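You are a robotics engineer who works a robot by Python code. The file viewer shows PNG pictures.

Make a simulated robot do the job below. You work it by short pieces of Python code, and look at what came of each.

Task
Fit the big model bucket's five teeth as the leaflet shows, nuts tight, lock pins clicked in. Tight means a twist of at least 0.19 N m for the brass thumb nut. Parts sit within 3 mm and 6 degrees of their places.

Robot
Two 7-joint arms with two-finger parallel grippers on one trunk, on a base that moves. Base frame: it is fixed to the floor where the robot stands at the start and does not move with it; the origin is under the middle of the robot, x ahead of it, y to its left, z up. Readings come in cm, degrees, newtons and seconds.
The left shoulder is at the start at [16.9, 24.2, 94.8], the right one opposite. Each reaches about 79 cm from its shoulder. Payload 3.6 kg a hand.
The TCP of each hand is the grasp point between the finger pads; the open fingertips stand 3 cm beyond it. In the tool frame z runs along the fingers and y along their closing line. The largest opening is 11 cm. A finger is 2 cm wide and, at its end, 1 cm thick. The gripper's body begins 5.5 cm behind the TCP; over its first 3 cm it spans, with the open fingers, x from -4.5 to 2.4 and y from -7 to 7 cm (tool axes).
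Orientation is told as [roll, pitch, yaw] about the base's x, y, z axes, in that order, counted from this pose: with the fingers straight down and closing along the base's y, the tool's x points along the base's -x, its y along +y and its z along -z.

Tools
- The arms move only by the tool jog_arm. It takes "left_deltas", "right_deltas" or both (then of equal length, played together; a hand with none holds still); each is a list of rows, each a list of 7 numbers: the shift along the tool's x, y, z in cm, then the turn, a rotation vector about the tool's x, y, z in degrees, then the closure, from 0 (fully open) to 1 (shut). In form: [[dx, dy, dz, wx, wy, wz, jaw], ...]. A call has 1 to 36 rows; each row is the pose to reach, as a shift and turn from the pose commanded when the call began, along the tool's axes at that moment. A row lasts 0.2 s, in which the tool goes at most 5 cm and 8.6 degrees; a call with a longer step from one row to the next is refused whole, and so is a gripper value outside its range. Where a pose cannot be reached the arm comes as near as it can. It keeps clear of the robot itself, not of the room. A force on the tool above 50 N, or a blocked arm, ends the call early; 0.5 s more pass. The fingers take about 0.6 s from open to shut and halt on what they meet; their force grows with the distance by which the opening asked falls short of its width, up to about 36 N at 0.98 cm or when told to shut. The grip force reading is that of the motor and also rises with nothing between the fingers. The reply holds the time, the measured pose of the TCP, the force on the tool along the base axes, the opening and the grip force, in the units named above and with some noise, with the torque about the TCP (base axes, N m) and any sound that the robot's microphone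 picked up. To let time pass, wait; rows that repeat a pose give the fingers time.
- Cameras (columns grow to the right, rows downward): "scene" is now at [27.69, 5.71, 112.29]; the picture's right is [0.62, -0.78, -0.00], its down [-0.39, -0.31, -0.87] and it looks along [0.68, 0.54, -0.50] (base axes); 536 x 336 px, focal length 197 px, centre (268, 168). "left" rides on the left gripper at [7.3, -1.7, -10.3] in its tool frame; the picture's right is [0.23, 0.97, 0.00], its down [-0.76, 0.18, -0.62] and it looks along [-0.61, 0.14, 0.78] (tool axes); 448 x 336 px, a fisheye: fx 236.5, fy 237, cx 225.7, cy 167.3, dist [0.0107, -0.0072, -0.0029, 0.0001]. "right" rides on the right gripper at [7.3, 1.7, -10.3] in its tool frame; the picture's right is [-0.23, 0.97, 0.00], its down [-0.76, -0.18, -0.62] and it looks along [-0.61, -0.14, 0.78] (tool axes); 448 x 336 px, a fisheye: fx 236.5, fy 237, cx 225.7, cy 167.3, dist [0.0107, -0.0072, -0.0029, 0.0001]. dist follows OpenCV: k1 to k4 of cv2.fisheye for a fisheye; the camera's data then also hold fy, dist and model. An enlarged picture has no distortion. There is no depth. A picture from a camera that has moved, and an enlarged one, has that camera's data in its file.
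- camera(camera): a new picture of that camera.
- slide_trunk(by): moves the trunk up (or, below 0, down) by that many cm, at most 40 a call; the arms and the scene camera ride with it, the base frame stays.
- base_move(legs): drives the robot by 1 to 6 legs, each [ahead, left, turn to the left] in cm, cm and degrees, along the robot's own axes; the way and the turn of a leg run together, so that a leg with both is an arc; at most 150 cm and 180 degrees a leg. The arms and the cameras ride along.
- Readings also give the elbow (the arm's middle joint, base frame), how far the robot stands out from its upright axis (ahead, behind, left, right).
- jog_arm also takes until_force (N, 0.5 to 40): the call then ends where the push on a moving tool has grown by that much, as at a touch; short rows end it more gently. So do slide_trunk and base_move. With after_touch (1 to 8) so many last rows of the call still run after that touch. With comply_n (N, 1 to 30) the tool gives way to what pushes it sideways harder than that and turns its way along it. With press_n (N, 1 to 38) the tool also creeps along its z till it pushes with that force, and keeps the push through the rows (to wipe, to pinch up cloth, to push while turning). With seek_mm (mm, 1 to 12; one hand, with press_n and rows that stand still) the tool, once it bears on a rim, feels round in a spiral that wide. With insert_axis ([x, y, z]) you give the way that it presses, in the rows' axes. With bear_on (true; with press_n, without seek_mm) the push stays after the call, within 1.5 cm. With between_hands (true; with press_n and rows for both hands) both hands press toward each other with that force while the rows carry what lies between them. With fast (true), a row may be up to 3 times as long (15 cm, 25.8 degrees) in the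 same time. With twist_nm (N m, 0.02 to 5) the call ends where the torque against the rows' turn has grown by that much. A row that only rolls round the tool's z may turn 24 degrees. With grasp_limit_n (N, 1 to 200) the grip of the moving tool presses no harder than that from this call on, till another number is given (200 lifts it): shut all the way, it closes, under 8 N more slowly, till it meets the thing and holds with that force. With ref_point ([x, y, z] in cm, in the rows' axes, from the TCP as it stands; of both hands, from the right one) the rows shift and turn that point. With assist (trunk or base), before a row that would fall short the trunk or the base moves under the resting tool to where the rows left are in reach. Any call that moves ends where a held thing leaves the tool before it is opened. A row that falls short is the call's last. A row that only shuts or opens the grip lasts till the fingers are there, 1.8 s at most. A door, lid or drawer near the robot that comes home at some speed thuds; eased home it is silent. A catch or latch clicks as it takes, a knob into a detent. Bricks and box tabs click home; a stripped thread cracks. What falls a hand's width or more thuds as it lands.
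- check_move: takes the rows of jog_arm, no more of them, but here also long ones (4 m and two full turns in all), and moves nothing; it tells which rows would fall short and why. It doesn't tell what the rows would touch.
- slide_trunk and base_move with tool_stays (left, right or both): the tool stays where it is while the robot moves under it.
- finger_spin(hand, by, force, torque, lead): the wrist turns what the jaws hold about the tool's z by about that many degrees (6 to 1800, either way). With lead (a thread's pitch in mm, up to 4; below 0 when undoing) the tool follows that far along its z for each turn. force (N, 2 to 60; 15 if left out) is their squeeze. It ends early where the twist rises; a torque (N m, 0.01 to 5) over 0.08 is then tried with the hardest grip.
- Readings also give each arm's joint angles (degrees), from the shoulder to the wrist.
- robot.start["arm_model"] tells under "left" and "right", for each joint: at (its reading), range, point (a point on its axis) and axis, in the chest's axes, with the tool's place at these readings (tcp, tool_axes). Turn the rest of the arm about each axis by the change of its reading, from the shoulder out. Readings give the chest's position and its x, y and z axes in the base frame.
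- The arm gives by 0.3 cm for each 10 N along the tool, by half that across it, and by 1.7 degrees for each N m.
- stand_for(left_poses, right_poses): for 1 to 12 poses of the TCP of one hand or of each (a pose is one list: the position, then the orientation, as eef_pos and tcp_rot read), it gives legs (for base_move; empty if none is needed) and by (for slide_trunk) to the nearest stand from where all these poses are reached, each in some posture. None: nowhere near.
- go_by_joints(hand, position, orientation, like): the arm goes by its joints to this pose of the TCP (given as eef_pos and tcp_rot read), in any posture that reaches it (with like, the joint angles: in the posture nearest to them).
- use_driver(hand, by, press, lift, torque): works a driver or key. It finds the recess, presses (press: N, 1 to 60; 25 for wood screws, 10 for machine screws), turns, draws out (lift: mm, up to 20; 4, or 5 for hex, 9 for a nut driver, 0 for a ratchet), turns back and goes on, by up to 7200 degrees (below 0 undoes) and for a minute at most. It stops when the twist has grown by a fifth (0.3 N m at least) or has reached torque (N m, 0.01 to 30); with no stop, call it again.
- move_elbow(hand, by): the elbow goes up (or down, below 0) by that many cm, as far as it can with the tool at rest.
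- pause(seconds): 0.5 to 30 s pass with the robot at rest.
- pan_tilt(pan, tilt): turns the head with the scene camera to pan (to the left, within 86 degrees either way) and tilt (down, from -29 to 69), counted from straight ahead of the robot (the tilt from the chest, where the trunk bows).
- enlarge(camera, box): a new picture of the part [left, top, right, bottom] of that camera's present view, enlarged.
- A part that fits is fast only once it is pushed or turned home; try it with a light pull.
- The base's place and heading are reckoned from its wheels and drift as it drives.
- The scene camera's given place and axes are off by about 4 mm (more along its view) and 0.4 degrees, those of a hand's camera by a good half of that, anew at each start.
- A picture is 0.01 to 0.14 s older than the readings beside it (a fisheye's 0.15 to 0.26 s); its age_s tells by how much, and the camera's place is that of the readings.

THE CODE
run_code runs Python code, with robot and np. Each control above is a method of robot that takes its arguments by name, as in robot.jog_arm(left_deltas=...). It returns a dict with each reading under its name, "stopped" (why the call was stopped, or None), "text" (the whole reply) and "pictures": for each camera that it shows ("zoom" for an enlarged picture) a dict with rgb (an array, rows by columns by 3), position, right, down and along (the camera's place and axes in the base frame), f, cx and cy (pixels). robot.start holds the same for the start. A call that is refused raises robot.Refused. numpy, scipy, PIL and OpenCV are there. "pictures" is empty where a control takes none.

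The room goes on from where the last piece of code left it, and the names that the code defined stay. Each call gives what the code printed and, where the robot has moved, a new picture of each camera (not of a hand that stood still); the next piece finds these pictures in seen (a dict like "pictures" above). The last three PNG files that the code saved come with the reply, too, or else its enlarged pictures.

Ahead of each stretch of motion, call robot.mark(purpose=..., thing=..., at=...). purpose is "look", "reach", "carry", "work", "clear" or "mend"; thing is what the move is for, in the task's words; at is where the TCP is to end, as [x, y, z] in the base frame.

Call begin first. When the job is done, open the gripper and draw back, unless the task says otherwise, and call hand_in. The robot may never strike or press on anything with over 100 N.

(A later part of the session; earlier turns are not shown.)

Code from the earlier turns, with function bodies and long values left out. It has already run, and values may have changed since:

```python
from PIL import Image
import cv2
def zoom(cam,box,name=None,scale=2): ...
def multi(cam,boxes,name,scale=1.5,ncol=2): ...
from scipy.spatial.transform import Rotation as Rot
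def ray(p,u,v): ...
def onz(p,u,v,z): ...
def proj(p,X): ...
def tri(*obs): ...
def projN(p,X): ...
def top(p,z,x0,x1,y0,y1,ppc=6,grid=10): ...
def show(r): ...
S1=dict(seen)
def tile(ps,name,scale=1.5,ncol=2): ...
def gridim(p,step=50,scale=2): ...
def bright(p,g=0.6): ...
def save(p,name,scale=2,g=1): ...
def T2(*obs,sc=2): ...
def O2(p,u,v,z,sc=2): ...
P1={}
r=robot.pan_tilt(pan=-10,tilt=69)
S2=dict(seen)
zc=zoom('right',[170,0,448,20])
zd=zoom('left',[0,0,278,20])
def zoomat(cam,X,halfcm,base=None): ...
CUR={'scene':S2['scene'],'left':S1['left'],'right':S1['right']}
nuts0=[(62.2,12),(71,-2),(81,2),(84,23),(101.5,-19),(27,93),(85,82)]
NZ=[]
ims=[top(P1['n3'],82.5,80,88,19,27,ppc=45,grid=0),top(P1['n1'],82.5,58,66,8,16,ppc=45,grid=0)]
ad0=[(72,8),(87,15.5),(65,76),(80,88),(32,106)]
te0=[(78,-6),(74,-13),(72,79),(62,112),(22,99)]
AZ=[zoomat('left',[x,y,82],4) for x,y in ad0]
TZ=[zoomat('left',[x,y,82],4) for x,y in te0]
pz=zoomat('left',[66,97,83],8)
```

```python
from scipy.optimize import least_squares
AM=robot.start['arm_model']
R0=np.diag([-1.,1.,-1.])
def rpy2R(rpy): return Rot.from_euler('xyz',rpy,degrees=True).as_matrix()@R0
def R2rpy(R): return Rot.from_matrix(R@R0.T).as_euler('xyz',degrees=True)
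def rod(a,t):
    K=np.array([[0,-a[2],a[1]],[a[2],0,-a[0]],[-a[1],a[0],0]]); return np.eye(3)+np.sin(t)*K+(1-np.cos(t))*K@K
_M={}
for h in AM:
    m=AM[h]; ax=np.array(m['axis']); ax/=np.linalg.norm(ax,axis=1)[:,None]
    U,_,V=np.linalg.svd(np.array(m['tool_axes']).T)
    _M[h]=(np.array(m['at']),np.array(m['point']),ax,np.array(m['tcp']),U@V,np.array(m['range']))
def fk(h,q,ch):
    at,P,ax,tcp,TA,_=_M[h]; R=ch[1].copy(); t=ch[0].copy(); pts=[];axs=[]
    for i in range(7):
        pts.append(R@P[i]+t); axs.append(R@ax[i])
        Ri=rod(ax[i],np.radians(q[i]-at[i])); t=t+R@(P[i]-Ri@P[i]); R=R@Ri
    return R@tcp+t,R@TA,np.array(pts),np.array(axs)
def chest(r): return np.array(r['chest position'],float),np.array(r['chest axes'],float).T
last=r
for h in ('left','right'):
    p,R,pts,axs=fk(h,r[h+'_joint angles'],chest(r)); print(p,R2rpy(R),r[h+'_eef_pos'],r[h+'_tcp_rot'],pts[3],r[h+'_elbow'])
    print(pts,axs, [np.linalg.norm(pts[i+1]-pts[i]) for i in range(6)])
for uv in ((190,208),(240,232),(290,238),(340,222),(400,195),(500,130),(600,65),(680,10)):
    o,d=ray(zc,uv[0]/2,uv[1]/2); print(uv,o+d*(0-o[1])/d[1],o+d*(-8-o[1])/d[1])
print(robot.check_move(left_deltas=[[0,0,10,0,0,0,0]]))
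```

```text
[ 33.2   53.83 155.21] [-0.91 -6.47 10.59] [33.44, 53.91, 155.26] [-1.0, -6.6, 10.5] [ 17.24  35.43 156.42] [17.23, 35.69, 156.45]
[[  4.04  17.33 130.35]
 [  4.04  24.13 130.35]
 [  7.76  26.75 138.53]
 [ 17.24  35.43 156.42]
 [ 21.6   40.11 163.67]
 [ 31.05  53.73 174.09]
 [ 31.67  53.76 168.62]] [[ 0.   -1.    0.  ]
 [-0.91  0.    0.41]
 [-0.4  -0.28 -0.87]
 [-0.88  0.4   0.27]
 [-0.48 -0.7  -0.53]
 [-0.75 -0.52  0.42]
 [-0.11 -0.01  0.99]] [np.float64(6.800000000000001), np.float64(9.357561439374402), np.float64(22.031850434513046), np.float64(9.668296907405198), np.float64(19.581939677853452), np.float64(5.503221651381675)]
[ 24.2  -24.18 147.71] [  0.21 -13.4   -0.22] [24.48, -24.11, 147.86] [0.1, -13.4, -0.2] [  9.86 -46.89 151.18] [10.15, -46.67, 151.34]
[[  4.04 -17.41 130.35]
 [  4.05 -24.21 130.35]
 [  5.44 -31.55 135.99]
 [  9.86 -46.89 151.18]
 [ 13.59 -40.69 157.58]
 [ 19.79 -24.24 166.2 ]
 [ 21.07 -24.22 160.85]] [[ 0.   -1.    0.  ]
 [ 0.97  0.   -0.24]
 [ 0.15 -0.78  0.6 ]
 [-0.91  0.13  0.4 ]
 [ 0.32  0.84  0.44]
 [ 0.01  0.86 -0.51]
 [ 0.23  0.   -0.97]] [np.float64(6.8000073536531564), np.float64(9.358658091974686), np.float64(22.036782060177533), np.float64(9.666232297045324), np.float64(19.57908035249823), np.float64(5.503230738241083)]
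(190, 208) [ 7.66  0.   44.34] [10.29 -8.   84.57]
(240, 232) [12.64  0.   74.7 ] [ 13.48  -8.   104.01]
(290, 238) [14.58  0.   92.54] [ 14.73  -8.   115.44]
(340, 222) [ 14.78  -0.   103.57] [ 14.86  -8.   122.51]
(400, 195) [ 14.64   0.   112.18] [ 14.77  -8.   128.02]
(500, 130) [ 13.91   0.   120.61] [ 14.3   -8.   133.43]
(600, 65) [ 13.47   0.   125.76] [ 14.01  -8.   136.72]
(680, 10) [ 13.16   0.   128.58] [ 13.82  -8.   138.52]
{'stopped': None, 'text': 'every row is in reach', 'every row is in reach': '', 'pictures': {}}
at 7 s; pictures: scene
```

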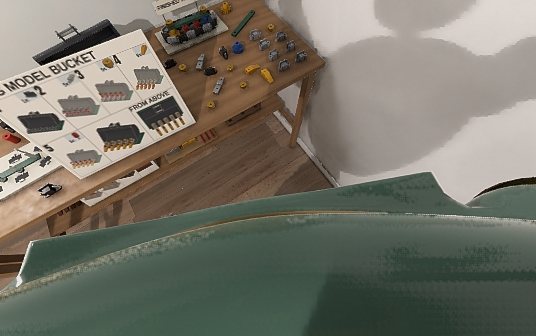

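```python
TH=np.radians(24.6); nT=np.array([np.cos(TH),np.sin(TH)]); tT=np.array([-np.sin(TH),np.cos(TH)]); D0=55.8
def DT(p): return np.array([nT@np.array(p[:2])-D0,tT@np.array(p[:2])])
def XY(D,T): return nT*(D+D0)+tT*T
def Rz(a): return rod([0,0,1],np.radians(a))
def Ry(a): return rod([0,1,0],np.radians(a))
def Rx(a): return rod([1,0,0],np.radians(a))
def tool(yaw,tilt=0): return Rz(yaw)@Ry(-tilt)@R0   # tilt>0: wrist leans to the camera side
def chest_at(D,T,hd,z):
    bow=max(0,24.9-0.611*(z-95.6)); R=Rz(24.6+hd); b=XY(D,T)
    return np.array([b[0],b[1],z])+R@np.array([36*np.sin(np.radians(bow)),0,0]),R@Ry(bow)
def ik(h,p,R,ch,q0,it=60,lim=True):
    q=np.array(q0,float); rg=_M[h][5]
    for _ in range(it):
        pp,RR,pts,axs=fk(h,q,ch)
        e=np.r_[(p-pp),20*Rot.from_matrix(R@RR.T).as_rotvec()]
        if np.linalg.norm(e)<0.01: return q,True
        J=np.vstack([np.cross(axs,pp-pts).T,20*axs.T])
        dq=J.T@np.linalg.solve(J@J.T+1.0*np.eye(6),e); m=np.abs(dq).max()
        if m>0.4: dq*=0.4/m
        q=q+np.degrees(dq)
        if lim: q=np.clip(q,rg[:,0],rg[:,1])
    return q,np.linalg.norm(e)<0.1
def wristc(p,R): return p-19.0*R[:,2]
def segd(a,b,c,d):
    t=np.linspace(0,1,25)[:,None]; A=a+(b-a)*t; v=d-c; s=np.clip((A-c)@v/(v@v),0,1)[:,None]
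    return np.linalg.norm(A-(c+s*v),axis=1).min()
LTL,LTR,LBL=np.array([53.83,63.21,107]),np.array([69.48,23.81,107]),np.array([39.85,57.02,81])
LBR=np.array([55.7,18.2,81])
def leafd(a,b): return min(segd(a,b,LTL,LTR),segd(a,b,LTL,LBL),segd(a,b,LTR,LBR))
def armclear(h,q,ch):
    p,R,pts,axs=fk(h,q,ch); w=wristc(p,R)
    return min(leafd(pts[1],pts[3]),leafd(pts[3],pts[4]),leafd(pts[4],w)),leafd(w,p)
rng=np.random.default_rng(0)
def sols(h,p,R,ch,n=40):
    rg=_M[h][5]; out=[]
    for _ in range(n):
        q,ok=ik(h,np.array(p,float),R,ch,rng.uniform(rg[:,0],rg[:,1]))
        if ok: out.append(q)
    return out
def margin(h,q): rg=_M[h][5]; return np.minimum(q-rg[:,0],rg[:,1]-q).min()
import time
t0=time.time()
for h,st in (('right',(-21,12,20,125)),('left',(-21,27,-35,125))):
    ch=chest_at(*st); print(h,'shoulder',DT(fk(h,_M[h][0],ch)[2][1]))
    for nm,p in (('stud R',[86.9,41.6,88.5]),('tooth L',[74.7-8*.812,58.4-8*.584,87])):
        S=sols(h,p,tool(35.7),ch,60); S.sort(key=lambda q:fk(h,q,ch)[2][3][2])
        print(nm)
        for q in S[::max(1,len(S)//10)]:
            e=fk(h,q,ch)[2][3]; print('  ',q.round(),'elbow',DT(e).round(),e[2].round(),'clear',np.round(armclear(h,q,ch),1))
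print(time.time()-t0)
```

```text
right shoulder [-6.85 -8.57]
stud R
   [ 43.  -0.  13.  74. 118. 139. 122.] elbow [13. -2.] 101.0 clear [ 5.3 22.8]
   [  43.   -2.   15.   74.   42. -139.   47.] elbow [12. -1.] 101.0 clear [ 5.7 22.8]
   [  44.   -6.   21.   74.   34. -137.   41.] elbow [12.  1.] 102.0 clear [ 5.3 22.8]
   [ 44.  23. -21.  74. 164. 130. 154.] elbow [ 16. -12.] 103.0 clear [ 4.8 22.8]
   [  51.  -17.   42.   74.    4. -125.   20.] elbow [12.  6.] 105.0 clear [ 2.7 22.8]
   [  53.   35.  -45.   74.   90. -114.   70.] elbow [ 18. -17.] 108.0 clear [ 8.5 22.8]
   [  65.   41.  -68.   74. -144.  100. -172.] elbow [ 20. -18.] 112.0 clear [11.6 22.8]
   [  65.   41.  -68.   74. -144.  100. -172.] elbow [ 20. -18.] 112.0 clear [11.6 22.8]
   [  66.   41.  -70.   74. -142.   99. -171.] elbow [ 20. -18.] 113.0 clear [11.8 22.8]
   [  86.   42. -106.   74.  110.  -78.   64.] elbow [ 23. -18.] 119.0 clear [15.8 22.8]
   [ 99. -20. 130.  74. -89. -62. -22.] elbow [18. 10.] 124.0 clear [14.9 22.8]
   [ 103.   34. -138.   74.  127.  -58.   55.] elbow [ 24. -14.] 125.0 clear [18.9 22.8]
   [ 104.   32. -141.   74.  129.  -56.   53.] elbow [ 24. -13.] 126.0 clear [19.2 22.8]
   [ 106.  -13.  147.   74. -111.  -50.  -19.] elbow [20.  7.] 127.0 clear [17.4 22.8]
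tooth L
   [  37.   -4.  -24.   81.   64. -141.   89.] elbow [9. 1.] 99.0 clear [5.5 9.9]
   [ 33. -17.  -7.  81. 113. 140. 145.] elbow [5. 6.] 99.0 clear [4.7 9.9]
   [  38.   -1.  -29.   81.   68. -139.   92.] elbow [10. -1.] 100.0 clear [5.7 9.9]
   [  33.  -23.   -0.   81.   30. -136.   64.] elbow [3. 8.] 100.0 clear [4.2 9.9]
   [  33.  -23.   -0.   81.   30. -136.   64.] elbow [3. 8.] 100.0 clear [4.2 9.9]
   [  33.  -23.   -0.   81.   30. -137.   64.] elbow [3. 8.] 100.0 clear [4.2 9.9]
   [  46.    9.  -45.   81.   80. -129.   98.] elbow [14. -4.] 102.0 clear [2.9 9.9]
   [  65.   20.  -77.   81. -153.  104. -146.] elbow [20. -7.] 109.0 clear [3.5 9.9]
   [  78.   21.  -97.   81. -132.   89. -134.] elbow [23. -7.] 115.0 clear [8.9 9.9]
   [  82.   20. -103.   81. -126.   83. -130.] elbow [23. -6.] 116.0 clear [9.7 9.9]
   [ 101.   10. -134.   81.  -91.   56. -122.] elbow [24. -1.] 125.0 clear [9.8 9.9]
   [ 105.    5. -143.   81.  -79.   48. -123.] elbow [23.  1.] 127.0 clear [9.7 9.9]
   [ 107.    2. -147.   81.  -73.   45. -124.] elbow [22.  2.] 128.0 clear [9.7 9.9]
left shoulder [-2.01 43.21]
stud R
tooth L
   [  22.   -2.   -0.  102.   68. -160.  116.] elbow [ 6. 36.] 96.0 clear [3.1 9.9]
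   [ 23.  -6.   4. 102. 103. 159. 151.] elbow [ 5. 34.] 96.0 clear [4.9 9.9]
   [ 23.  -8.   5. 102. 102. 158. 151.] elbow [ 5. 34.] 96.0 clear [5.4 9.9]
   [ 23.  -8.   5. 102. 102. 158. 151.] elbow [ 5. 34.] 96.0 clear [5.4 9.9]
   [ 23.  -8.   5. 102. 102. 158. 150.] elbow [ 5. 34.] 96.0 clear [5.4 9.9]
   [ 23.   8.  -9. 102. 123. 157. 170.] elbow [10. 40.] 96.0 clear [0.7 9.9]
   [  23.   -9.    6.  102.   56. -157.  105.] elbow [ 5. 33.] 96.0 clear [5.5 9.9]
   [  25.   15.  -15.  102.   83. -152.  129.] elbow [12. 42.] 97.0 clear [2.8 9.9]
   [ 24. -16.  12. 102.  97. 151. 147.] elbow [ 3. 30.] 97.0 clear [5.1 9.9]
   [  26.  -23.   20.  102.   27. -144.   78.] elbow [ 1. 27.] 98.0 clear [4.4 9.9]
   [  26.  -23.   20.  102.   27. -144.   78.] elbow [ 1. 27.] 98.0 clear [4.4 9.9]
   [  30.   27.  -30.  102.  164.  137. -153.] elbow [17. 46.] 100.0 clear [5.7 9.9]
   [  45.   41.  -55.  102. -164.  114. -124.] elbow [23. 49.] 106.0 clear [7.4 9.9]
   [  45.   41.  -55.  102. -164.  114. -124.] elbow [23. 49.] 106.0 clear [7.4 9.9]
   [  46.   41.  -56.  102. -163.  114. -123.] elbow [23. 49.] 106.0 clear [7.5 9.9]
   [  56.   45.  -70.  102. -152.  103. -113.] elbow [25. 49.] 110.0 clear [8.5 9.9]
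   [ 69.  47. -87. 102.  94. -91. 130.] elbow [27. 48.] 114.0 clear [9.8 9.9]
   [ 109.   31. -145.  102. -100.   46.  -81.] elbow [29. 39.] 128.0 clear [9.9 9.9]
   [ 109.   30. -147.  102.  105.  -45.  122.] elbow [29. 39.] 128.0 clear [9.9 9.9]
7.78345799446106
at 7 s; pictures: none, as the robot has not moved
```

```python
nb=np.array([.812,.584]); tb=np.array([-.584,.812])
stL=np.array([74.7,58.4]); stR=np.array([86.9,41.6])
TG={'studL':(*stL,88.5,35.7),'studR':(*stR,88.5,35.7),'toothL':(*(stL-8*nb),87,35.7),'toothR':(*(stR-8*nb),87,35.7),'studRhi':(*(stR-2*nb),100,35.7)}
TL_={'A3':(65.7,75.5,84,108.7),'A4':(80,87.7,84,42.9),'A5':(32,106,84,-12.2),'N6':(27.1,92.1,84.5,35),'N7':(84,82.3,84.5,35),'T3':(72,78,84,-84),'T4':(63,111.5,84,12),'T5':(23,98.7,84,-20),'P1':(58.8,92,86,35),'P5':(70.7,100.7,86,35)}
TR_={'A1':(72,8,84,152.4),'A2':(87,15.5,84,160),'N1':(62.2,12,84.5,0),'N2':(69.8,-1.3,84.5,0),'N3':(79.8,2.7,84.5,0),'T1':(77.5,-5.5,84,120),'T2':(75,-12,84,22)}
def best(h,t,ch,n=24):
    S=sols(h,t[:3],tool(t[3]),ch,n); res={}
    for q in S:
        c=armclear(h,q,ch)[0]; e=fk(h,q,ch)[2][3]
        if e[2]<110: continue
        sc=min(margin(h,q),25)+3*min(c,11); b=int(np.sign(q[5]))
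        if b not in res or sc>res[b][0]: res[b]=(sc,q,c,e)
    return res
def report(h,st,tg):
    ch=chest_at(*st); print(h,st,'shoulder',DT(fk(h,_M[h][0],ch)[2][1]))
    for k,t in tg.items():
        res=best(h,t,ch)
        print('  %-8s'%k,' | '.join('%s c%.0f ez%.0f'%(np.array2string(res[b][1].round().astype(int)),res[b][2],res[b][3][2]) if b in res else '--' for b in (1,-1)))
t0=time.time()
report('left',(-20,31,-50,125),{**TG,**TL_})
report('left',(-20,-3,-50,125),{**TG,**TR_})
print(time.time()-t0)
```

```text
left (-20, 31, -50, 125) shoulder [ 2.54 41.74]
  studL    [  73   66  -92  101 -128   82 -105] c17 ez119 | [-66 127  30 101 107 -50 115] c18 ez128
  studR    [  88   23 -114   44  -97   77 -121] c14 ez119 | [  86   23 -108   44  122  -79  104] c13 ez118
  toothL   [  56   62  -76  112 -143   91  -95] c10 ez114 | [-61 147  14 112  94 -29 136] c10 ez132
  toothR   [  94   20 -127   61  -90   66 -101] c15 ez121 | --
  studRhi  [  96   31 -101   62 -113   95 -117] c17 ez124 | [  69   22  -40   62   98 -136  133] c9 ez113
  A3       [  15   91  -54  110 -122   54  -34] c18 ez123 | [-56 134 -20 110  -8  -1 -86] c17 ez132
  A4       [  46   76  -70   57 -102   70 -154] c20 ez117 | [ 21  68 -25  57 101 -84  69] c19 ez113
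  A5       [-36  90 -92  82  68  53  10] c24 ez123 | [   3   90 -131   82  -84  -53 -142] c24 ez123
  N6       [ -23   92 -103  114   96   55   16] c24 ez124 | --
  N7       [  79   67 -113   52  -86   64 -158] c18 ez119 | --
  T3       [ 82   3 117  94  86  78  -5] c10 ez116 | [ -8  79 -15  94  95 -72 -31] c22 ez117
  T4       [  24   73 -120   11   -7   74  109] c20 ez113 | [ 20  63 104  11  -1 -88 -26] c20 ez113
  T5       [-46  84 -88  97  83  61 -27] c24 ez121 | --
  P1       [  70  111 -116  101 -101   44 -144] c25 ez128 | [ 78  25 120 101 -42 -87 -49] c11 ez114
  P5       [ 73  42 119  56  74  84 112] c13 ez115 | [ 68  40 113  56 -46 -90 -16] c12 ez113
left (-20, -3, -50, 125) shoulder [2.54 7.74]
  studL    [  46  110  -95  106  -97   41 -136] c16 ez131 | [  6 113 -69 106 118 -23  52] c17 ez134
  studR    [  50   85  -73  102 -121   73 -120] c16 ez121 | [  7  80 -23 102  98 -83 102] c13 ez118
  toothL   [ 81  15 124 121  93  89  70] c10 ez115 | [ 79  14 123 121 -33 -91 -56] c10 ez114
  toothR   [ -10   71   -8  117 -146   92 -117] c9 ez114 | [ -7  75 -14 117  89 -86 117] c11 ez116
  studRhi  [   5  104  -20  115 -107   76 -118] c21 ez131 | [105 -12 108 115 -65 -85 -16] c20 ez128
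  A1       -- | [ 105   12 -147  111   85  -42  -69] c13 ez127
  A2       -- | --
  N1       [  94   19 -138  129 -146   66  -49] c7 ez121 | --
  N2       -- | --
  N3       [ 102   10 -142   90  -93   46  -94] c18 ez125 | [  86   23 -115   90   99  -72  117] c13 ez118
  T1       [  70   11  -91   76 -142   93    5] c6 ez110 | --
  T2       [  82   -5 -113   61 -114   75  -84] c12 ez116 | --
16.580634593963623
at 7 s; pictures: none, as the robot has not moved
```

```python
def pk1(a,u,v):
    u=u-a*(a@u); v=v-a*(a@v); return np.arctan2(a@np.cross(u,v),u@v)
def dav(a1,a2,a3,R):
    v=R@a3; u=a3; c=a1@a2; x=np.cross(a1,a2)
    al=(c*(a2@u)-a1@v)/(c*c-1); be=(c*(a1@v)-a2@u)/(c*c-1); g2=(1-al*al-be*be-2*al*be*c)/(x@x)
    if g2<0: return []
    out=[]
    for g in (np.sqrt(g2),-np.sqrt(g2)):
        z=al*a1+be*a2+g*x; t2=pk1(a2,u,z); t1=pk1(a1,z,v)
        w=np.cross(a3,a2); t3=pk1(a3,w,(rod(a1,t1)@rod(a2,t2)).T@R@w); out.append(np.array([t1,t2,t3]))
    return out
def wrapq(q,rg):
    q=(q+180)%360-180; return q
def allik(h,p,R,ch,step=10):
    at,P,ax,tcp,TA,rg=_M[h]; S=P[1]; W0=P[5]
    pc=ch[1].T@(np.array(p,float)-ch[0]); Rc=ch[1].T@R@TA.T; W=pc+Rc@(W0-tcp); d=np.linalg.norm(W-S)
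    ts=np.radians(np.arange(rg[3,0],rg[3,1]+.1,2)-at[3])
    if h not in _EL: _EL[h]=np.array([np.linalg.norm(P[3]+rod(ax[3],t)@(W0-P[3])-S) for t in ts])
    ds=_EL[h]; i0=ds.argmax()
    if d>ds[i0] or d<ds[-1]: return []
    t4=np.interp(-d,-ds[i0:],ts[i0:]); R4=rod(ax[3],t4); w=(P[3]+R4@(W0-P[3])-S)/d; u=(W-S)/d
    x=np.cross(w,u); Rr=rod(x/np.linalg.norm(x),np.arctan2(np.linalg.norm(x),w@u)); out=[]
    for ph in np.radians(np.arange(0,360,step)):
        R3=rod(u,ph)@Rr
        for a in dav(ax[0],ax[1],ax[2],R3):
            qa=(at[:3]+np.degrees(a)+180)%360-180
            if (qa<rg[:3,0]).any() or (qa>rg[:3,1]).any(): continue
            for b in dav(ax[4],ax[5],ax[6],(R3@R4).T@Rc):
                qb=(at[4:]+np.degrees(b)+180)%360-180
                if (qb<rg[4:,0]).any() or (qb>rg[4:,1]).any(): continue
                out.append(np.r_[qa,at[3]+np.degrees(t4),qb])
    return out
_EL={}
def best(h,t,ch,n=None):
    S=allik(h,t[:3],tool(*t[3:]),ch); res={}
    for q in S:
        if q[2]*(1)>0: continue
        e=fk(h,q,ch)[2][3]
        if e[2]<108: continue
        c=armclear(h,q,ch)[0]
        sc=min(margin(h,q),25)+3*min(c,11)+0.1*min(c,18)-0.02*abs(q[2]+100); b=int(np.sign(q[5]))
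        if b not in res or sc>res[b][0]: res[b]=(sc,q,c,e)
    return res
t0=time.time()
report('left',(-20,31,-40,122),{**TG,**TL_})
report('right',(-20,15,15,122),{**TG,**TR_})
print(time.time()-t0)
```

```text
left (-20, 31, -40, 122) shoulder [ 1.2  44.77]
  studL    [  94   51 -110   97 -119   80 -104] c17 ez119 | [  94   51 -110   97  107  -80  121] c17 ez119
  studR    [  90    1 -123   21  -85   84 -136] c9 ez116 | [  90    1 -123   21  143  -84   93] c9 ez116
  toothL   [  84   49 -101  108 -132   86  -91] c10 ez116 | [  84   49 -101  108   98  -86  139] c10 ez116
  toothR   [  92    7 -115   50 -100   78 -110] c11 ez117 | [  92    7 -115   50  125  -78  114] c11 ez117
  studRhi  [ 102   12 -107   47 -106   97 -126] c16 ez123 | [ 102   12 -107   47  133  -97  113] c16 ez123
  A3       [  59   82  -83  110 -128   73  -44] c18 ez117 | [-51 139  -9 110 107 -14 163] c17 ez131
  A4       [  85   65 -111   57  -95   70 -152] c20 ez117 | [ 74  66 -92  57 117 -76  69] c20 ez115
  A5       [-13 105 -98  93  58  37  17] c25 ez127 | [ -13  105  -98   93 -103  -37 -144] c25 ez127
  N6       [-26 106 -91 123 100  45  11] c25 ez127 | [ -26  106  -91  123  -56  -45 -146] c25 ez127
  N7       [  84   56 -107   50  -98   74 -158] c18 ez116 | [  84   56 -107   50  124  -74   63] c18 ez116
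  T3       [  67   76  -86   94 -121   75  111] c22 ez116 | [ 67  76 -86  94 101 -75 -27] c22 ez116
  T4       [  58   83 -101   37  -65   67  130] c23 ez117 | [ 18  81 -43  37 133 -74  -6] c24 ez115
  T5       [-29 100 -96 107  83  52 -29] c25 ez124 | [  71  140 -144  107  111  -19  -57] c25 ez130
  P1       [  56  104  -91  105 -106   54 -143] c25 ez125 | [ 56 104 -91 105 103 -54  66] c25 ez125
  P5       [-60 122 -18  60 -12  47 159] c22 ez125 | [  79   84 -104   60  126  -70   42] c24 ez119
right (-20, 15, 15, 122) shoulder [-6.6  -6.43]
  studL    [  93   12 -109   66 -111   82 -145] c11 ez117 | [  93   12 -109   66  116  -82   82] c11 ez117
  studR    [ 107   36 -132   79  -92   64 -157] c17 ez123 | [  93   42 -108   79  113  -80   65] c15 ez118
  toothL   [  95   18 -114   89 -115   76 -125] c10 ez118 | [  95   18 -114   89  108  -76   98] c10 ez118
  toothR   [  91   52 -109  101 -122   79 -146] c12 ez118 | [  91   52 -109  101  102  -79   78] c12 ez118
  studRhi  [ 117   45 -122   92 -102   84 -159] c21 ez128 | [  97   49  -93   92  122 -104   79] c18 ez121
  A1       [  59  101 -100  128 -134   56   90] c16 ez123 | [  59  101 -100  128   75  -56  -60] c16 ez123
  A2       [  83   80 -107   98 -117   68   61] c19 ez119 | [  83   80 -107   98  100  -68  -81] c20 ez119
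  N1       -- | --
  N2       [  44  113 -100  125 -125   34 -124] c24 ez129 | [  44  113 -100  125   72  -34   74] c24 ez129
  N3       [  73  103 -106  111 -116   57 -145] c24 ez123 | [  73  103 -106  111   94  -57   66] c24 ez123
  T1       [ 49 109 -98 106 -98  38  85] c28 ez127 | [ 49 109 -98 106 101 -38 -75] c28 ez127
  T2       [  5 112 -80 101 -32  14 135] c28 ez131 | [  46  112 -104  101  116  -29   -1] c28 ez129
2.6845877170562744
at 7 s; pictures: none, as the robot has not moved
```

```python
def basepose(r=None):
    return np.array((r or last)['robot x, y, heading'],float)
def leg_to(D,T,hd):
    b=basepose(); d=XY(D,T)-b[:2]; th=24.6+hd-b[2]; t=np.radians(th)
    k=1 if abs(t)<1e-3 else 2*np.sin(t/2)/t
    v=Rz(-b[2]-th/2)[:2,:2]@d/k; return [round(float(v[0]),2),round(float(v[1]),2),round(float(th),2)]
def brief(r,h=None):
    global last
    last=r
    print('t',r['t'],'stopped',r['stopped'])
    for k in (('left','right') if h is None else (h,)):
        print(' ',k,r[k+'_eef_pos'],r[k+'_tcp_rot'],'F',r[k+'_wrist_force'],'M',r[k+'_ft_torque'],'open',r[k+'_opening'],r[k+'_gripper_force'],'\n   q',r[k+'_joint angles'],'elbow',r[k+'_elbow'],'clear',np.round(armclear(k,r[k+'_joint angles'],chest(r)),1))
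    known=('t:','left_','right_','trunk travel','robot x','stands out','chest','head pan')
    for line in r['text'].split('\n'):
        if not line.startswith(known): print('  >>',line)
robot.mark(purpose='reach',thing='adapter',at=[72,8,100])
r=robot.pan_tilt(pan=-30,tilt=45); last=r
lg=leg_to(-29,22,20); print(lg)
r=robot.base_move(legs=[lg]); brief(r); print(r['robot x, y, heading'],DT(basepose()))
```

```text
[26.42, 23.32, 44.7]
t 12.5 stopped None
  left [2.21, 92.04, 155.29] [-1.0, -6.6, 53.8] F [-0.1, -0.9, 0.3] M [0.0, -0.03, 0.01] open 11.0 0.0 
   q [159.1, 16.3, 114.7, 31.6, -49.8, 164.0, 64.0] elbow [3.2, 67.36, 156.37] clear [58.7 76.4]
  right [49.13, 28.96, 147.9] [0.2, -13.4, 42.9] F [0.1, -0.1, -0.8] M [0.03, -0.02, 0.03] open 11.0 0.1 
   q [169.6, 51.6, -102.4, 110.1, -96.3, 143.5, -172.5] elbow [54.16, 2.51, 151.19] clear [42.9 44.3]
[14.65, 29.83, 43.3] [-30.06  21.02]
at 12 s; pictures: scene, right, left
```

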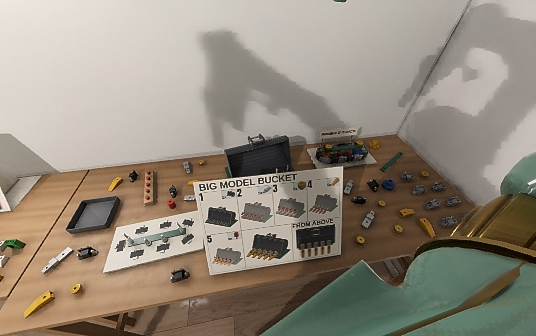

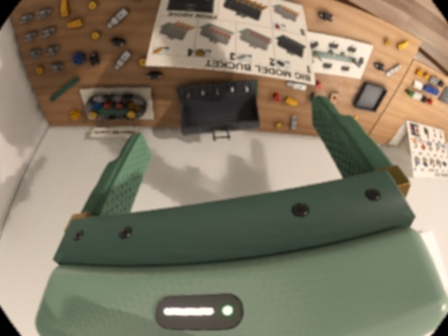

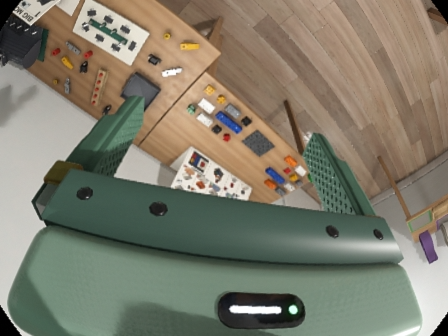

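```python
S3=dict(seen); CUR=dict(seen)
z3s=zoom('scene',[185,125,355,280]); 
im=gridim(bright(z3s,0.7),scale=3)
for X in (LTL,LTR,LBL,LBR,[78.13,64.88,95.35],[94.33,43.27,94.9]):
    u,v=proj(z3s,X); cv2.circle(im,(int((u+.5)*3),int((v+.5)*3)),4,(255,0,255),1)
Image.fromarray(im).save('a.png')
z3r=zoom('right',[175,65,265,145]); save(z3r,'b.png',2,0.6)
z3l=zoom('left',[0,0,130,130]); save(z3l,'c.png',2,0.7)
```

```text
at 12 s; pictures: a.png, b.png, c.png
```

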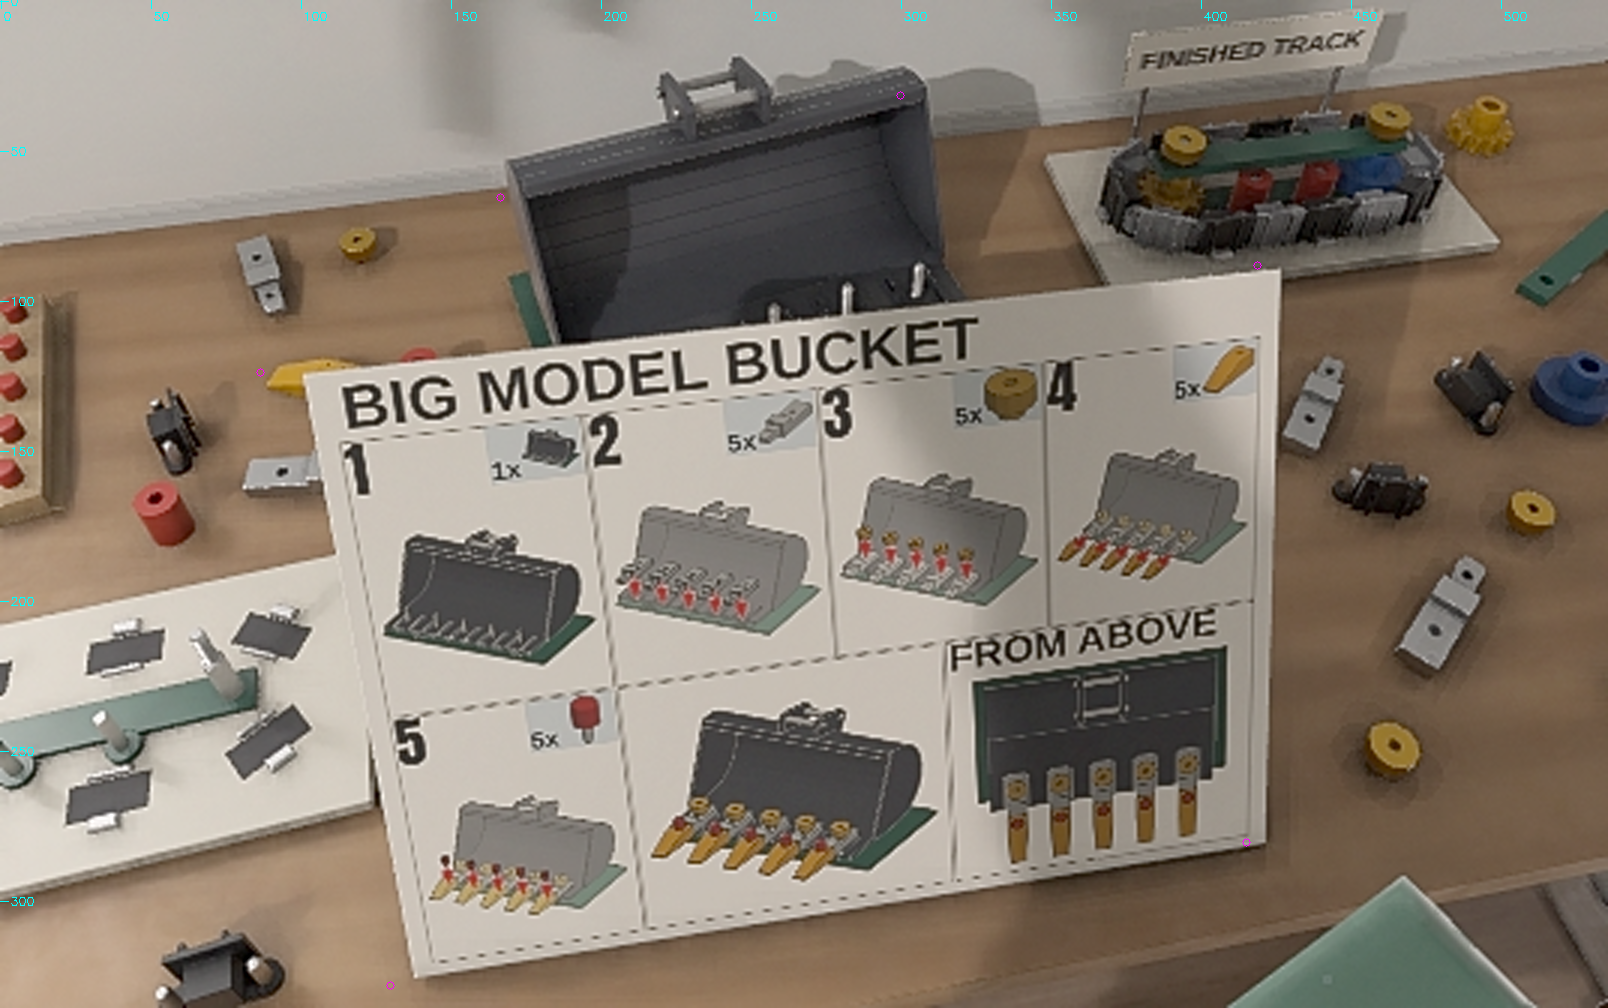

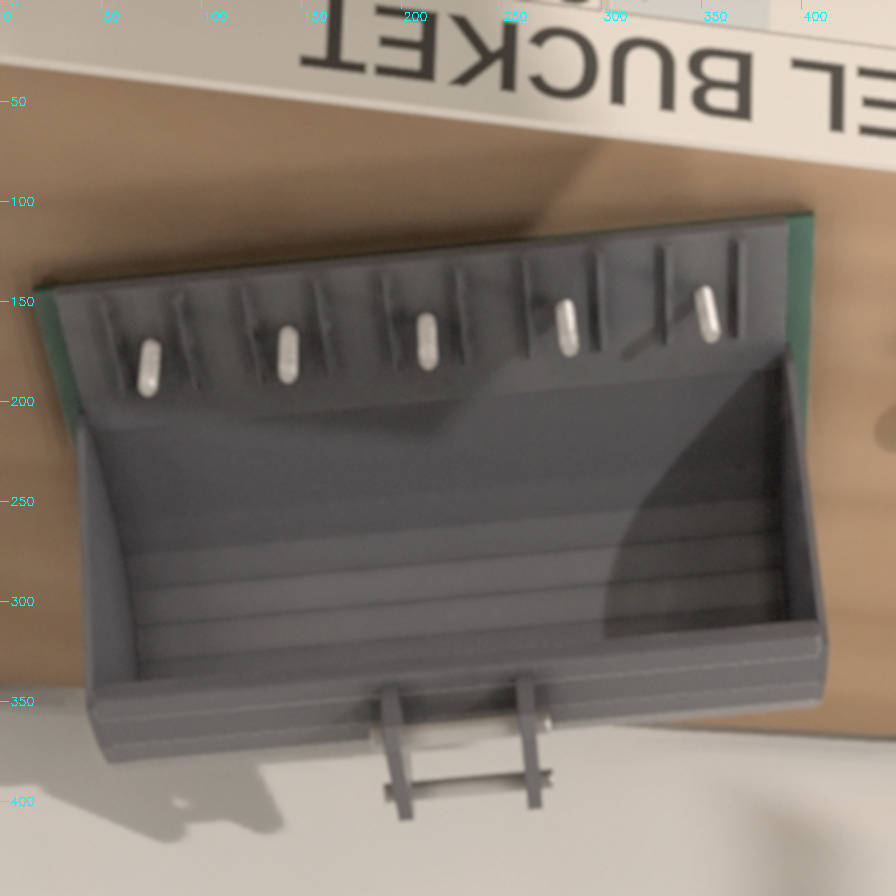

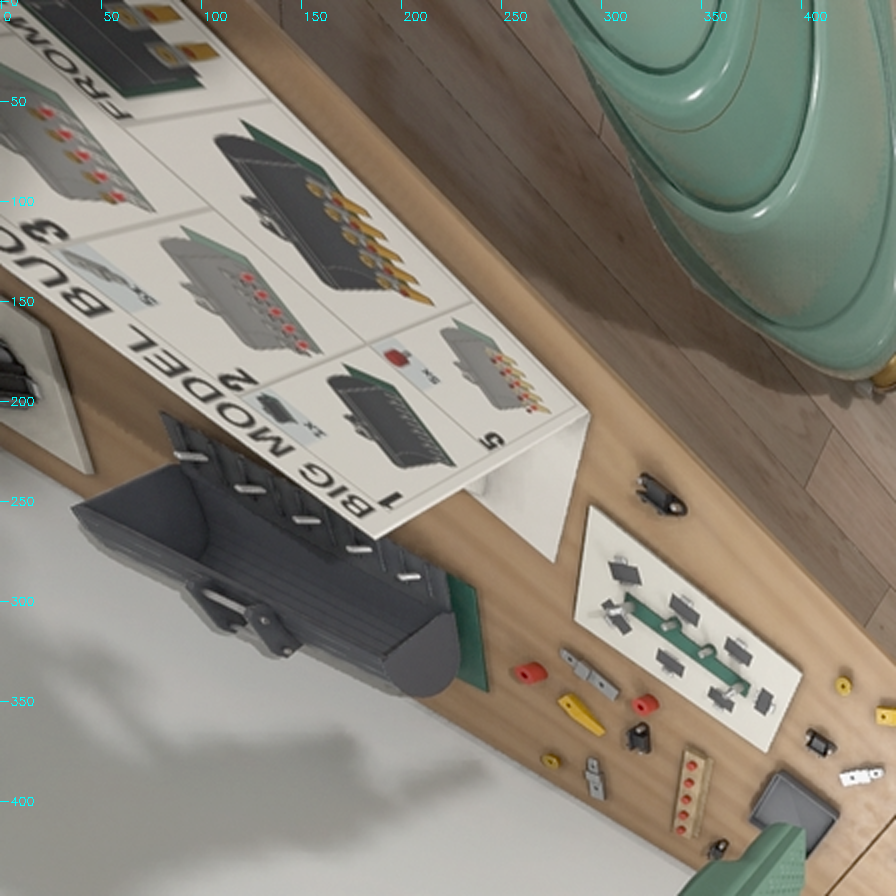

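```python
z3l2=zoom('left',[0,10,60,75]); save(z3l2,'a.png',3,0.6)
z3l3=zoom('left',[25,0,85,55]); save(z3l3,'b.png',2,0.8)
```

```text
at 12 s; pictures: a.png, b.png
```

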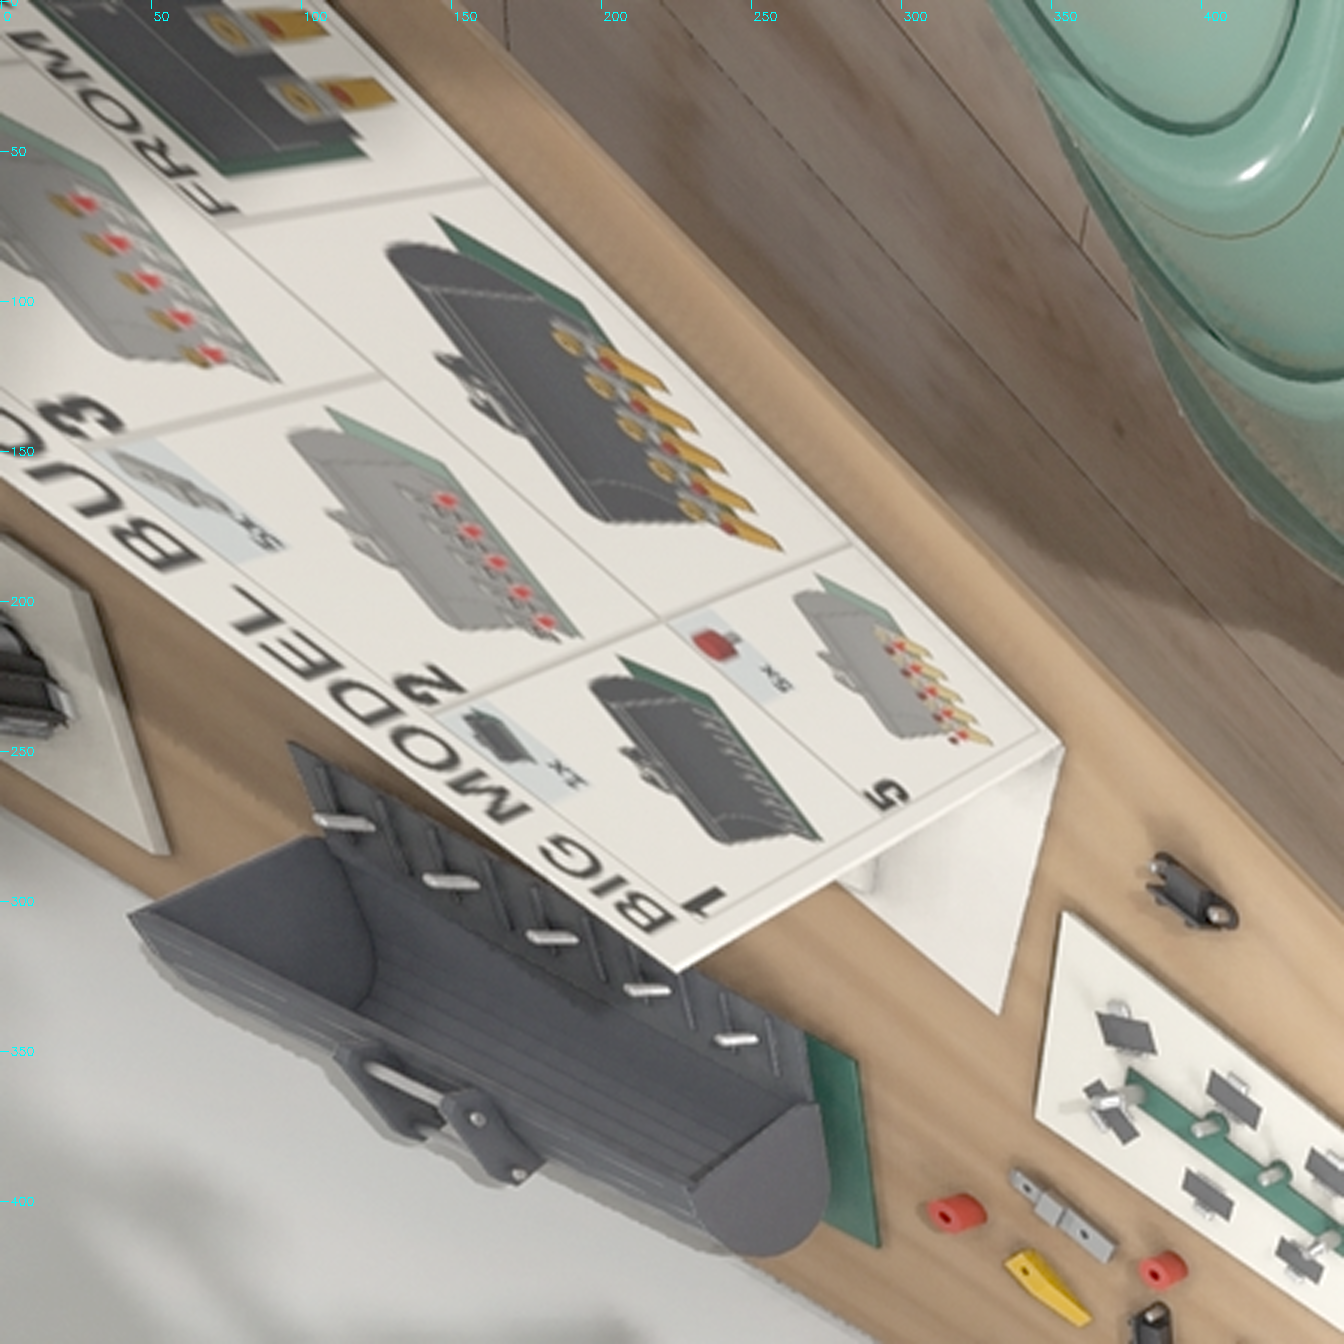

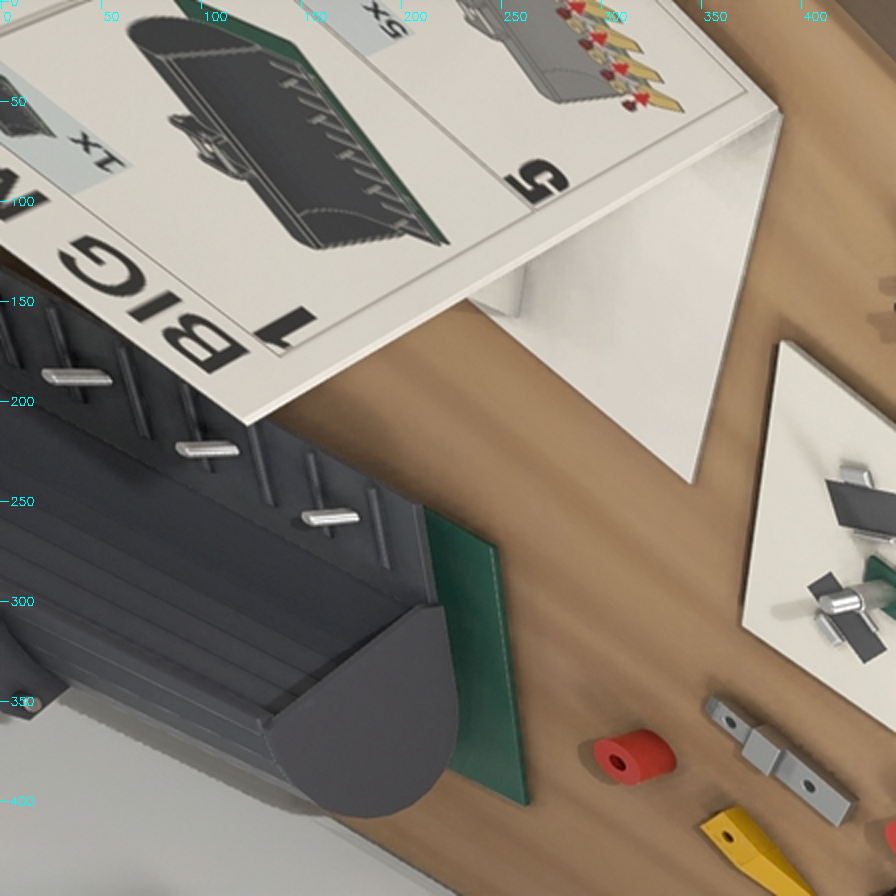

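```python
def px(u,v,sc): return ((u+.5)/sc-.5,(v+.5)/sc-.5)
def TT(*obs): return tri(*[(p,*px(u,v,sc)) for p,u,v,sc in obs])
tipsR=[(148,387),(288,374),(429,360),(570,346),(711,333)]; tipsL=[(320,820),(429,879),(533,935),(629,988),(721,1039)]
feetR=[(152,348),(289,335),(427,322),(566,308),(705,295)]; feetL=[(368,826),(474,883),(573,938),(665,990),(752,1039)]
tips=[];feet=[]
for a_,b_ in zip(tipsR,tipsL): X,e=TT((z3r,*a_,2),(z3l2,*b_,3)); tips.append(X); print('tip',X,e)
for a_,b_ in zip(feetR,feetL): X,e=TT((z3r,*a_,2),(z3l2,*b_,3)); feet.append(X); print('foot',X,e)
tips=np.array(tips); v=tips[-1]-tips[0]; print(np.linalg.norm(v)/4,np.degrees(np.arctan2(-v[0],v[1])))
tb_=v/np.linalg.norm(v); nb_=np.array([tb_[1],-tb_[0],0])
def rel(X): d=X-tips[2]; return np.array([d@nb_,d@tb_,X[2]])
for nm,a_,b_ in (('rim front L low',(818,620),(692,1186)),('rim front R',(88,702),(130,916)),('lip R',(55,293),(288,742)),('side foot L',(790,343),(820,1104)),('green FL',(813,212),(857,1060)),('ear pin L',(549,723),(478,1118)),('ear pin2 L',(550,778),(519,1174))):
    X,e=TT((z3r,*a_,2),(z3l2,*b_,3)); print(nm,X,e,rel(X))
for nm,a_,b_ in (('TL',(305,376),(677,971)),('BL',(416,976),(1064,745)),('rimL',(519,195),(692,1186)),('rimR',(925,88),(130,916))):
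    X,e=TT((z3s,*a_,3),(z3l2,*b_,3)); print(nm,X,e,rel(X))
print(O2(z3l2,1000,1015,80.7,3),rel(O2(z3l2,1000,1015,80.7,3)),O2(z3l2,873,892,80.7,3))
```

```text
tip [87.19 39.62 85.91] [0.29, 0.29]
tip [84.17 43.89 85.98] [0.25, 0.25]
tip [81.16 48.19 85.98] [0.21, 0.21]
tip [78.16 52.47 86.04] [0.21, 0.21]
tip [75.25 56.78 86.  ] [0.2, 0.2]
foot [87.23 39.68 83.38] [0.33, 0.33]
foot [84.25 43.96 83.33] [0.25, 0.25]
foot [81.28 48.27 83.34] [0.23, 0.23]
foot [78.27 52.58 83.44] [0.26, 0.26]
foot [75.3  56.88 83.51] [0.26, 0.26]
5.226524083597516 34.810187908460065
rim front L low [79.52 63.39 94.21] [0.36, 0.36] [ 7.33 13.45 94.21]
rim front R [95.37 41.1  94.49] [0.41, 0.41] [  7.62 -13.9   94.49]
lip R [87.   35.71 83.04] [0.34, 0.34] [ -2.33 -13.6   83.04]
side foot L [75.69 61.24 82.78] [0.15, 0.15] [ 2.96 13.82 82.78]
green FL [71.92 60.02 80.14] [0.18, 0.18] [-0.83 14.96 80.14]
ear pin L [86.59 55.82 96.45] [0.19, 0.19] [ 8.82  3.21 96.45]
ear pin2 L [90.09 58.08 95.14] [0.23, 0.23] [12.98  3.06 95.14]
TL [ 54.23  61.53 106.67] [0.07, 0.07] [-14.5   26.41 106.67]
BL [40.45 56.08 80.59] [0.12, 0.12] [-28.91  29.69  80.59]
rimL [78.6  63.81 95.39] [0.04, 0.04] [ 6.82 14.33 95.39]
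rimR [94.65 41.69 95.47] [0.01, 0.01] [  7.37 -13.    95.47]
[57.82 63.16 80.7 ] [-10.61  25.59  80.7 ] [59.89 55.01 80.7 ]
at 12 s; pictures: none, as the robot has not moved
```

```python
robot.mark(purpose='reach',thing='adapter',at=[72,7,100])
lg=leg_to(-20.5,20,20); print(lg)
r=robot.base_move(legs=[lg]); brief(r); print(r['robot x, y, heading'],DT(basepose()))
for X in (LTL,LTR,LBL,LBR): X+=np.array([.45,-1.5,0])
ch=chest(r); q0=np.array(r['right_joint angles'])
for z in (100,116):
    t=(72.5,6.5,z,152.4); res=best('right',t,ch); print(res)
    if -1 in res:
        q1=res[-1][1]
        for s_ in np.linspace(0,1,11):
            q=q0+(q1-q0)*s_; p,R,pts,_=fk('right',q,ch); a0=fk('right',q0,ch)[0]; a1=np.array(t[:3]); v=(a1-a0)/np.linalg.norm(a1-a0)
            print(DT(p),p[2].round(),'off',np.linalg.norm(np.cross(p-a0,v)).round(1),'z',R[:,2],'elbow',DT(pts[3]),pts[3][2].round(),np.round(armclear('right',q,ch)))
```

```text
[8.68, -4.13, 1.3]
t 14.7 stopped None
  left [9.84, 94.75, 155.38] [-1.0, -6.4, 55.2] F [0.6, 0.5, 0.4] M [0.02, 0.0, -0.01] open 11.0 0.1 
   q [159.2, 16.3, 114.7, 31.6, -49.8, 163.9, 64.0] elbow [11.19, 70.42, 157.04] clear [50.9 72.6]
  right [57.92, 32.71, 147.85] [0.2, -13.5, 44.3] F [0.3, -0.1, -0.3] M [0.01, 0.02, -0.01] open 11.0 0.1 
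   q [169.6, 51.6, -102.4, 110.1, -96.3, 143.5, -172.5] elbow [63.62, 6.33, 151.19] clear [35.  41.6]
[23.85, 33.07, 44.5] [-20.35  20.14]
{-1: (np.float64(54.70758635664581), array([ 62.69, 118.67, -97.41, 124.04,  99.08, -62.28, -84.21]), np.float64(20.012430387627397), array([ 55.98,  -9.53, 136.55])), 1: (np.float64(54.70758635664581), array([  62.69,  118.67,  -97.41,  124.04, -114.55,   62.28,   62.16]), np.float64(19.999032193994353), array([ 55.98,  -9.53, 136.55]))}
[10.57  5.64] 148.0 off 0.0 z [ 0.16  0.17 -0.97] elbow [  4.76 -20.59] 151.0 [35. 42.]
[12.36  8.19] 144.0 off 4.4 z [-0.17  0.26 -0.95] elbow [  7.99 -21.94] 147.0 [35. 38.]
[13.12 11.  ] 142.0 off 7.8 z [-0.51  0.39 -0.77] elbow [  9.81 -23.44] 143.0 [34. 36.]
[15.03 13.02] 143.0 off 10.0 z [-0.72  0.55 -0.43] elbow [ 10.17 -25.07] 139.0 [32. 36.]
[19.86 13.21] 143.0 off 12.8 z [-0.67  0.74 -0.05] elbow [  9.18 -26.77] 135.0 [31. 36.]
[27.3  10.78] 141.0 off 18.4 z [-0.38  0.91  0.19] elbow [  7.03 -28.45] 132.0 [30. 32.]
[34.65  5.47] 135.0 off 24.6 z [0.05 0.98 0.17] elbow [  4.03 -29.99] 130.0 [26. 26.]
[38.15 -2.16] 124.0 off 27.2 z [ 0.41  0.9  -0.12] elbow [  0.54 -31.26] 130.0 [21. 21.]
[ 35.2  -10.77] 112.0 off 23.6 z [ 0.53  0.66 -0.53] elbow [ -3.03 -32.1 ] 131.0 [18. 16.]
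[ 25.87 -18.63] 103.0 off 13.6 z [ 0.37  0.32 -0.87] elbow [ -6.28 -32.37] 133.0 [18. 12.]
[ 12.81 -24.28] 100.0 off 0.0 z [ 0. -0. -1.] elbow [ -8.86 -31.97] 137.0 [20. 16.]
{-1: (np.float64(50.57881722791126), array([ 105.67,  126.06,  -86.17,  127.94,  141.82, -133.04,  -56.94]), np.float64(32.24326804498418), array([ 51.26, -11.6 , 127.33])), 1: (np.float64(50.57881722791126), array([ 105.67,  126.06,  -86.17,  127.94, -136.23,  133.03,   25.02]), np.float64(32.240384535396785), array([ 51.26, -11.6 , 127.33]))}
[10.57  5.64] 148.0 off 0.0 z [ 0.16  0.17 -0.97] elbow [  4.76 -20.59] 151.0 [35. 42.]
[11.06  9.03] 147.0 off 3.3 z [-0.15  0.4  -0.91] elbow [  6.71 -22.65] 148.0 [35. 40.]
[10.4  12.32] 149.0 off 4.0 z [-0.49  0.61 -0.62] elbow [  7.69 -24.62] 144.0 [34. 43.]
[11.88 12.91] 155.0 off 1.9 z [-0.63  0.76 -0.14] elbow [  7.67 -26.45] 140.0 [33. 48.]
[17.84  9.44] 160.0 off 9.6 z [-0.43  0.84  0.34] elbow [  6.65 -28.13] 136.0 [32. 47.]
[27.04  2.55] 160.0 off 19.9 z [0.04 0.83 0.55] elbow [  4.7 -29.6] 133.0 [32. 43.]
[35.09 -5.64] 153.0 off 27.0 z [0.54 0.76 0.38] elbow [  1.93 -30.81] 130.0 [32. 39.]
[ 37.55 -12.88] 141.0 off 27.4 z [ 0.78  0.61 -0.09] elbow [ -1.52 -31.7 ] 128.0 [32. 36.]
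[ 32.95 -18.05] 128.0 off 21.1 z [ 0.69  0.42 -0.58] elbow [ -5.47 -32.22] 127.0 [33. 28.]
[ 23.42 -21.49] 120.0 off 10.8 z [ 0.36  0.21 -0.91] elbow [ -9.71 -32.3 ] 127.0 [33. 19.]
[ 12.83 -24.27] 116.0 off 0.0 z [ 0. -0. -1.] elbow [-14.03 -31.89] 127.0 [32. 18.]
at 15 s; pictures: scene, right, left
```

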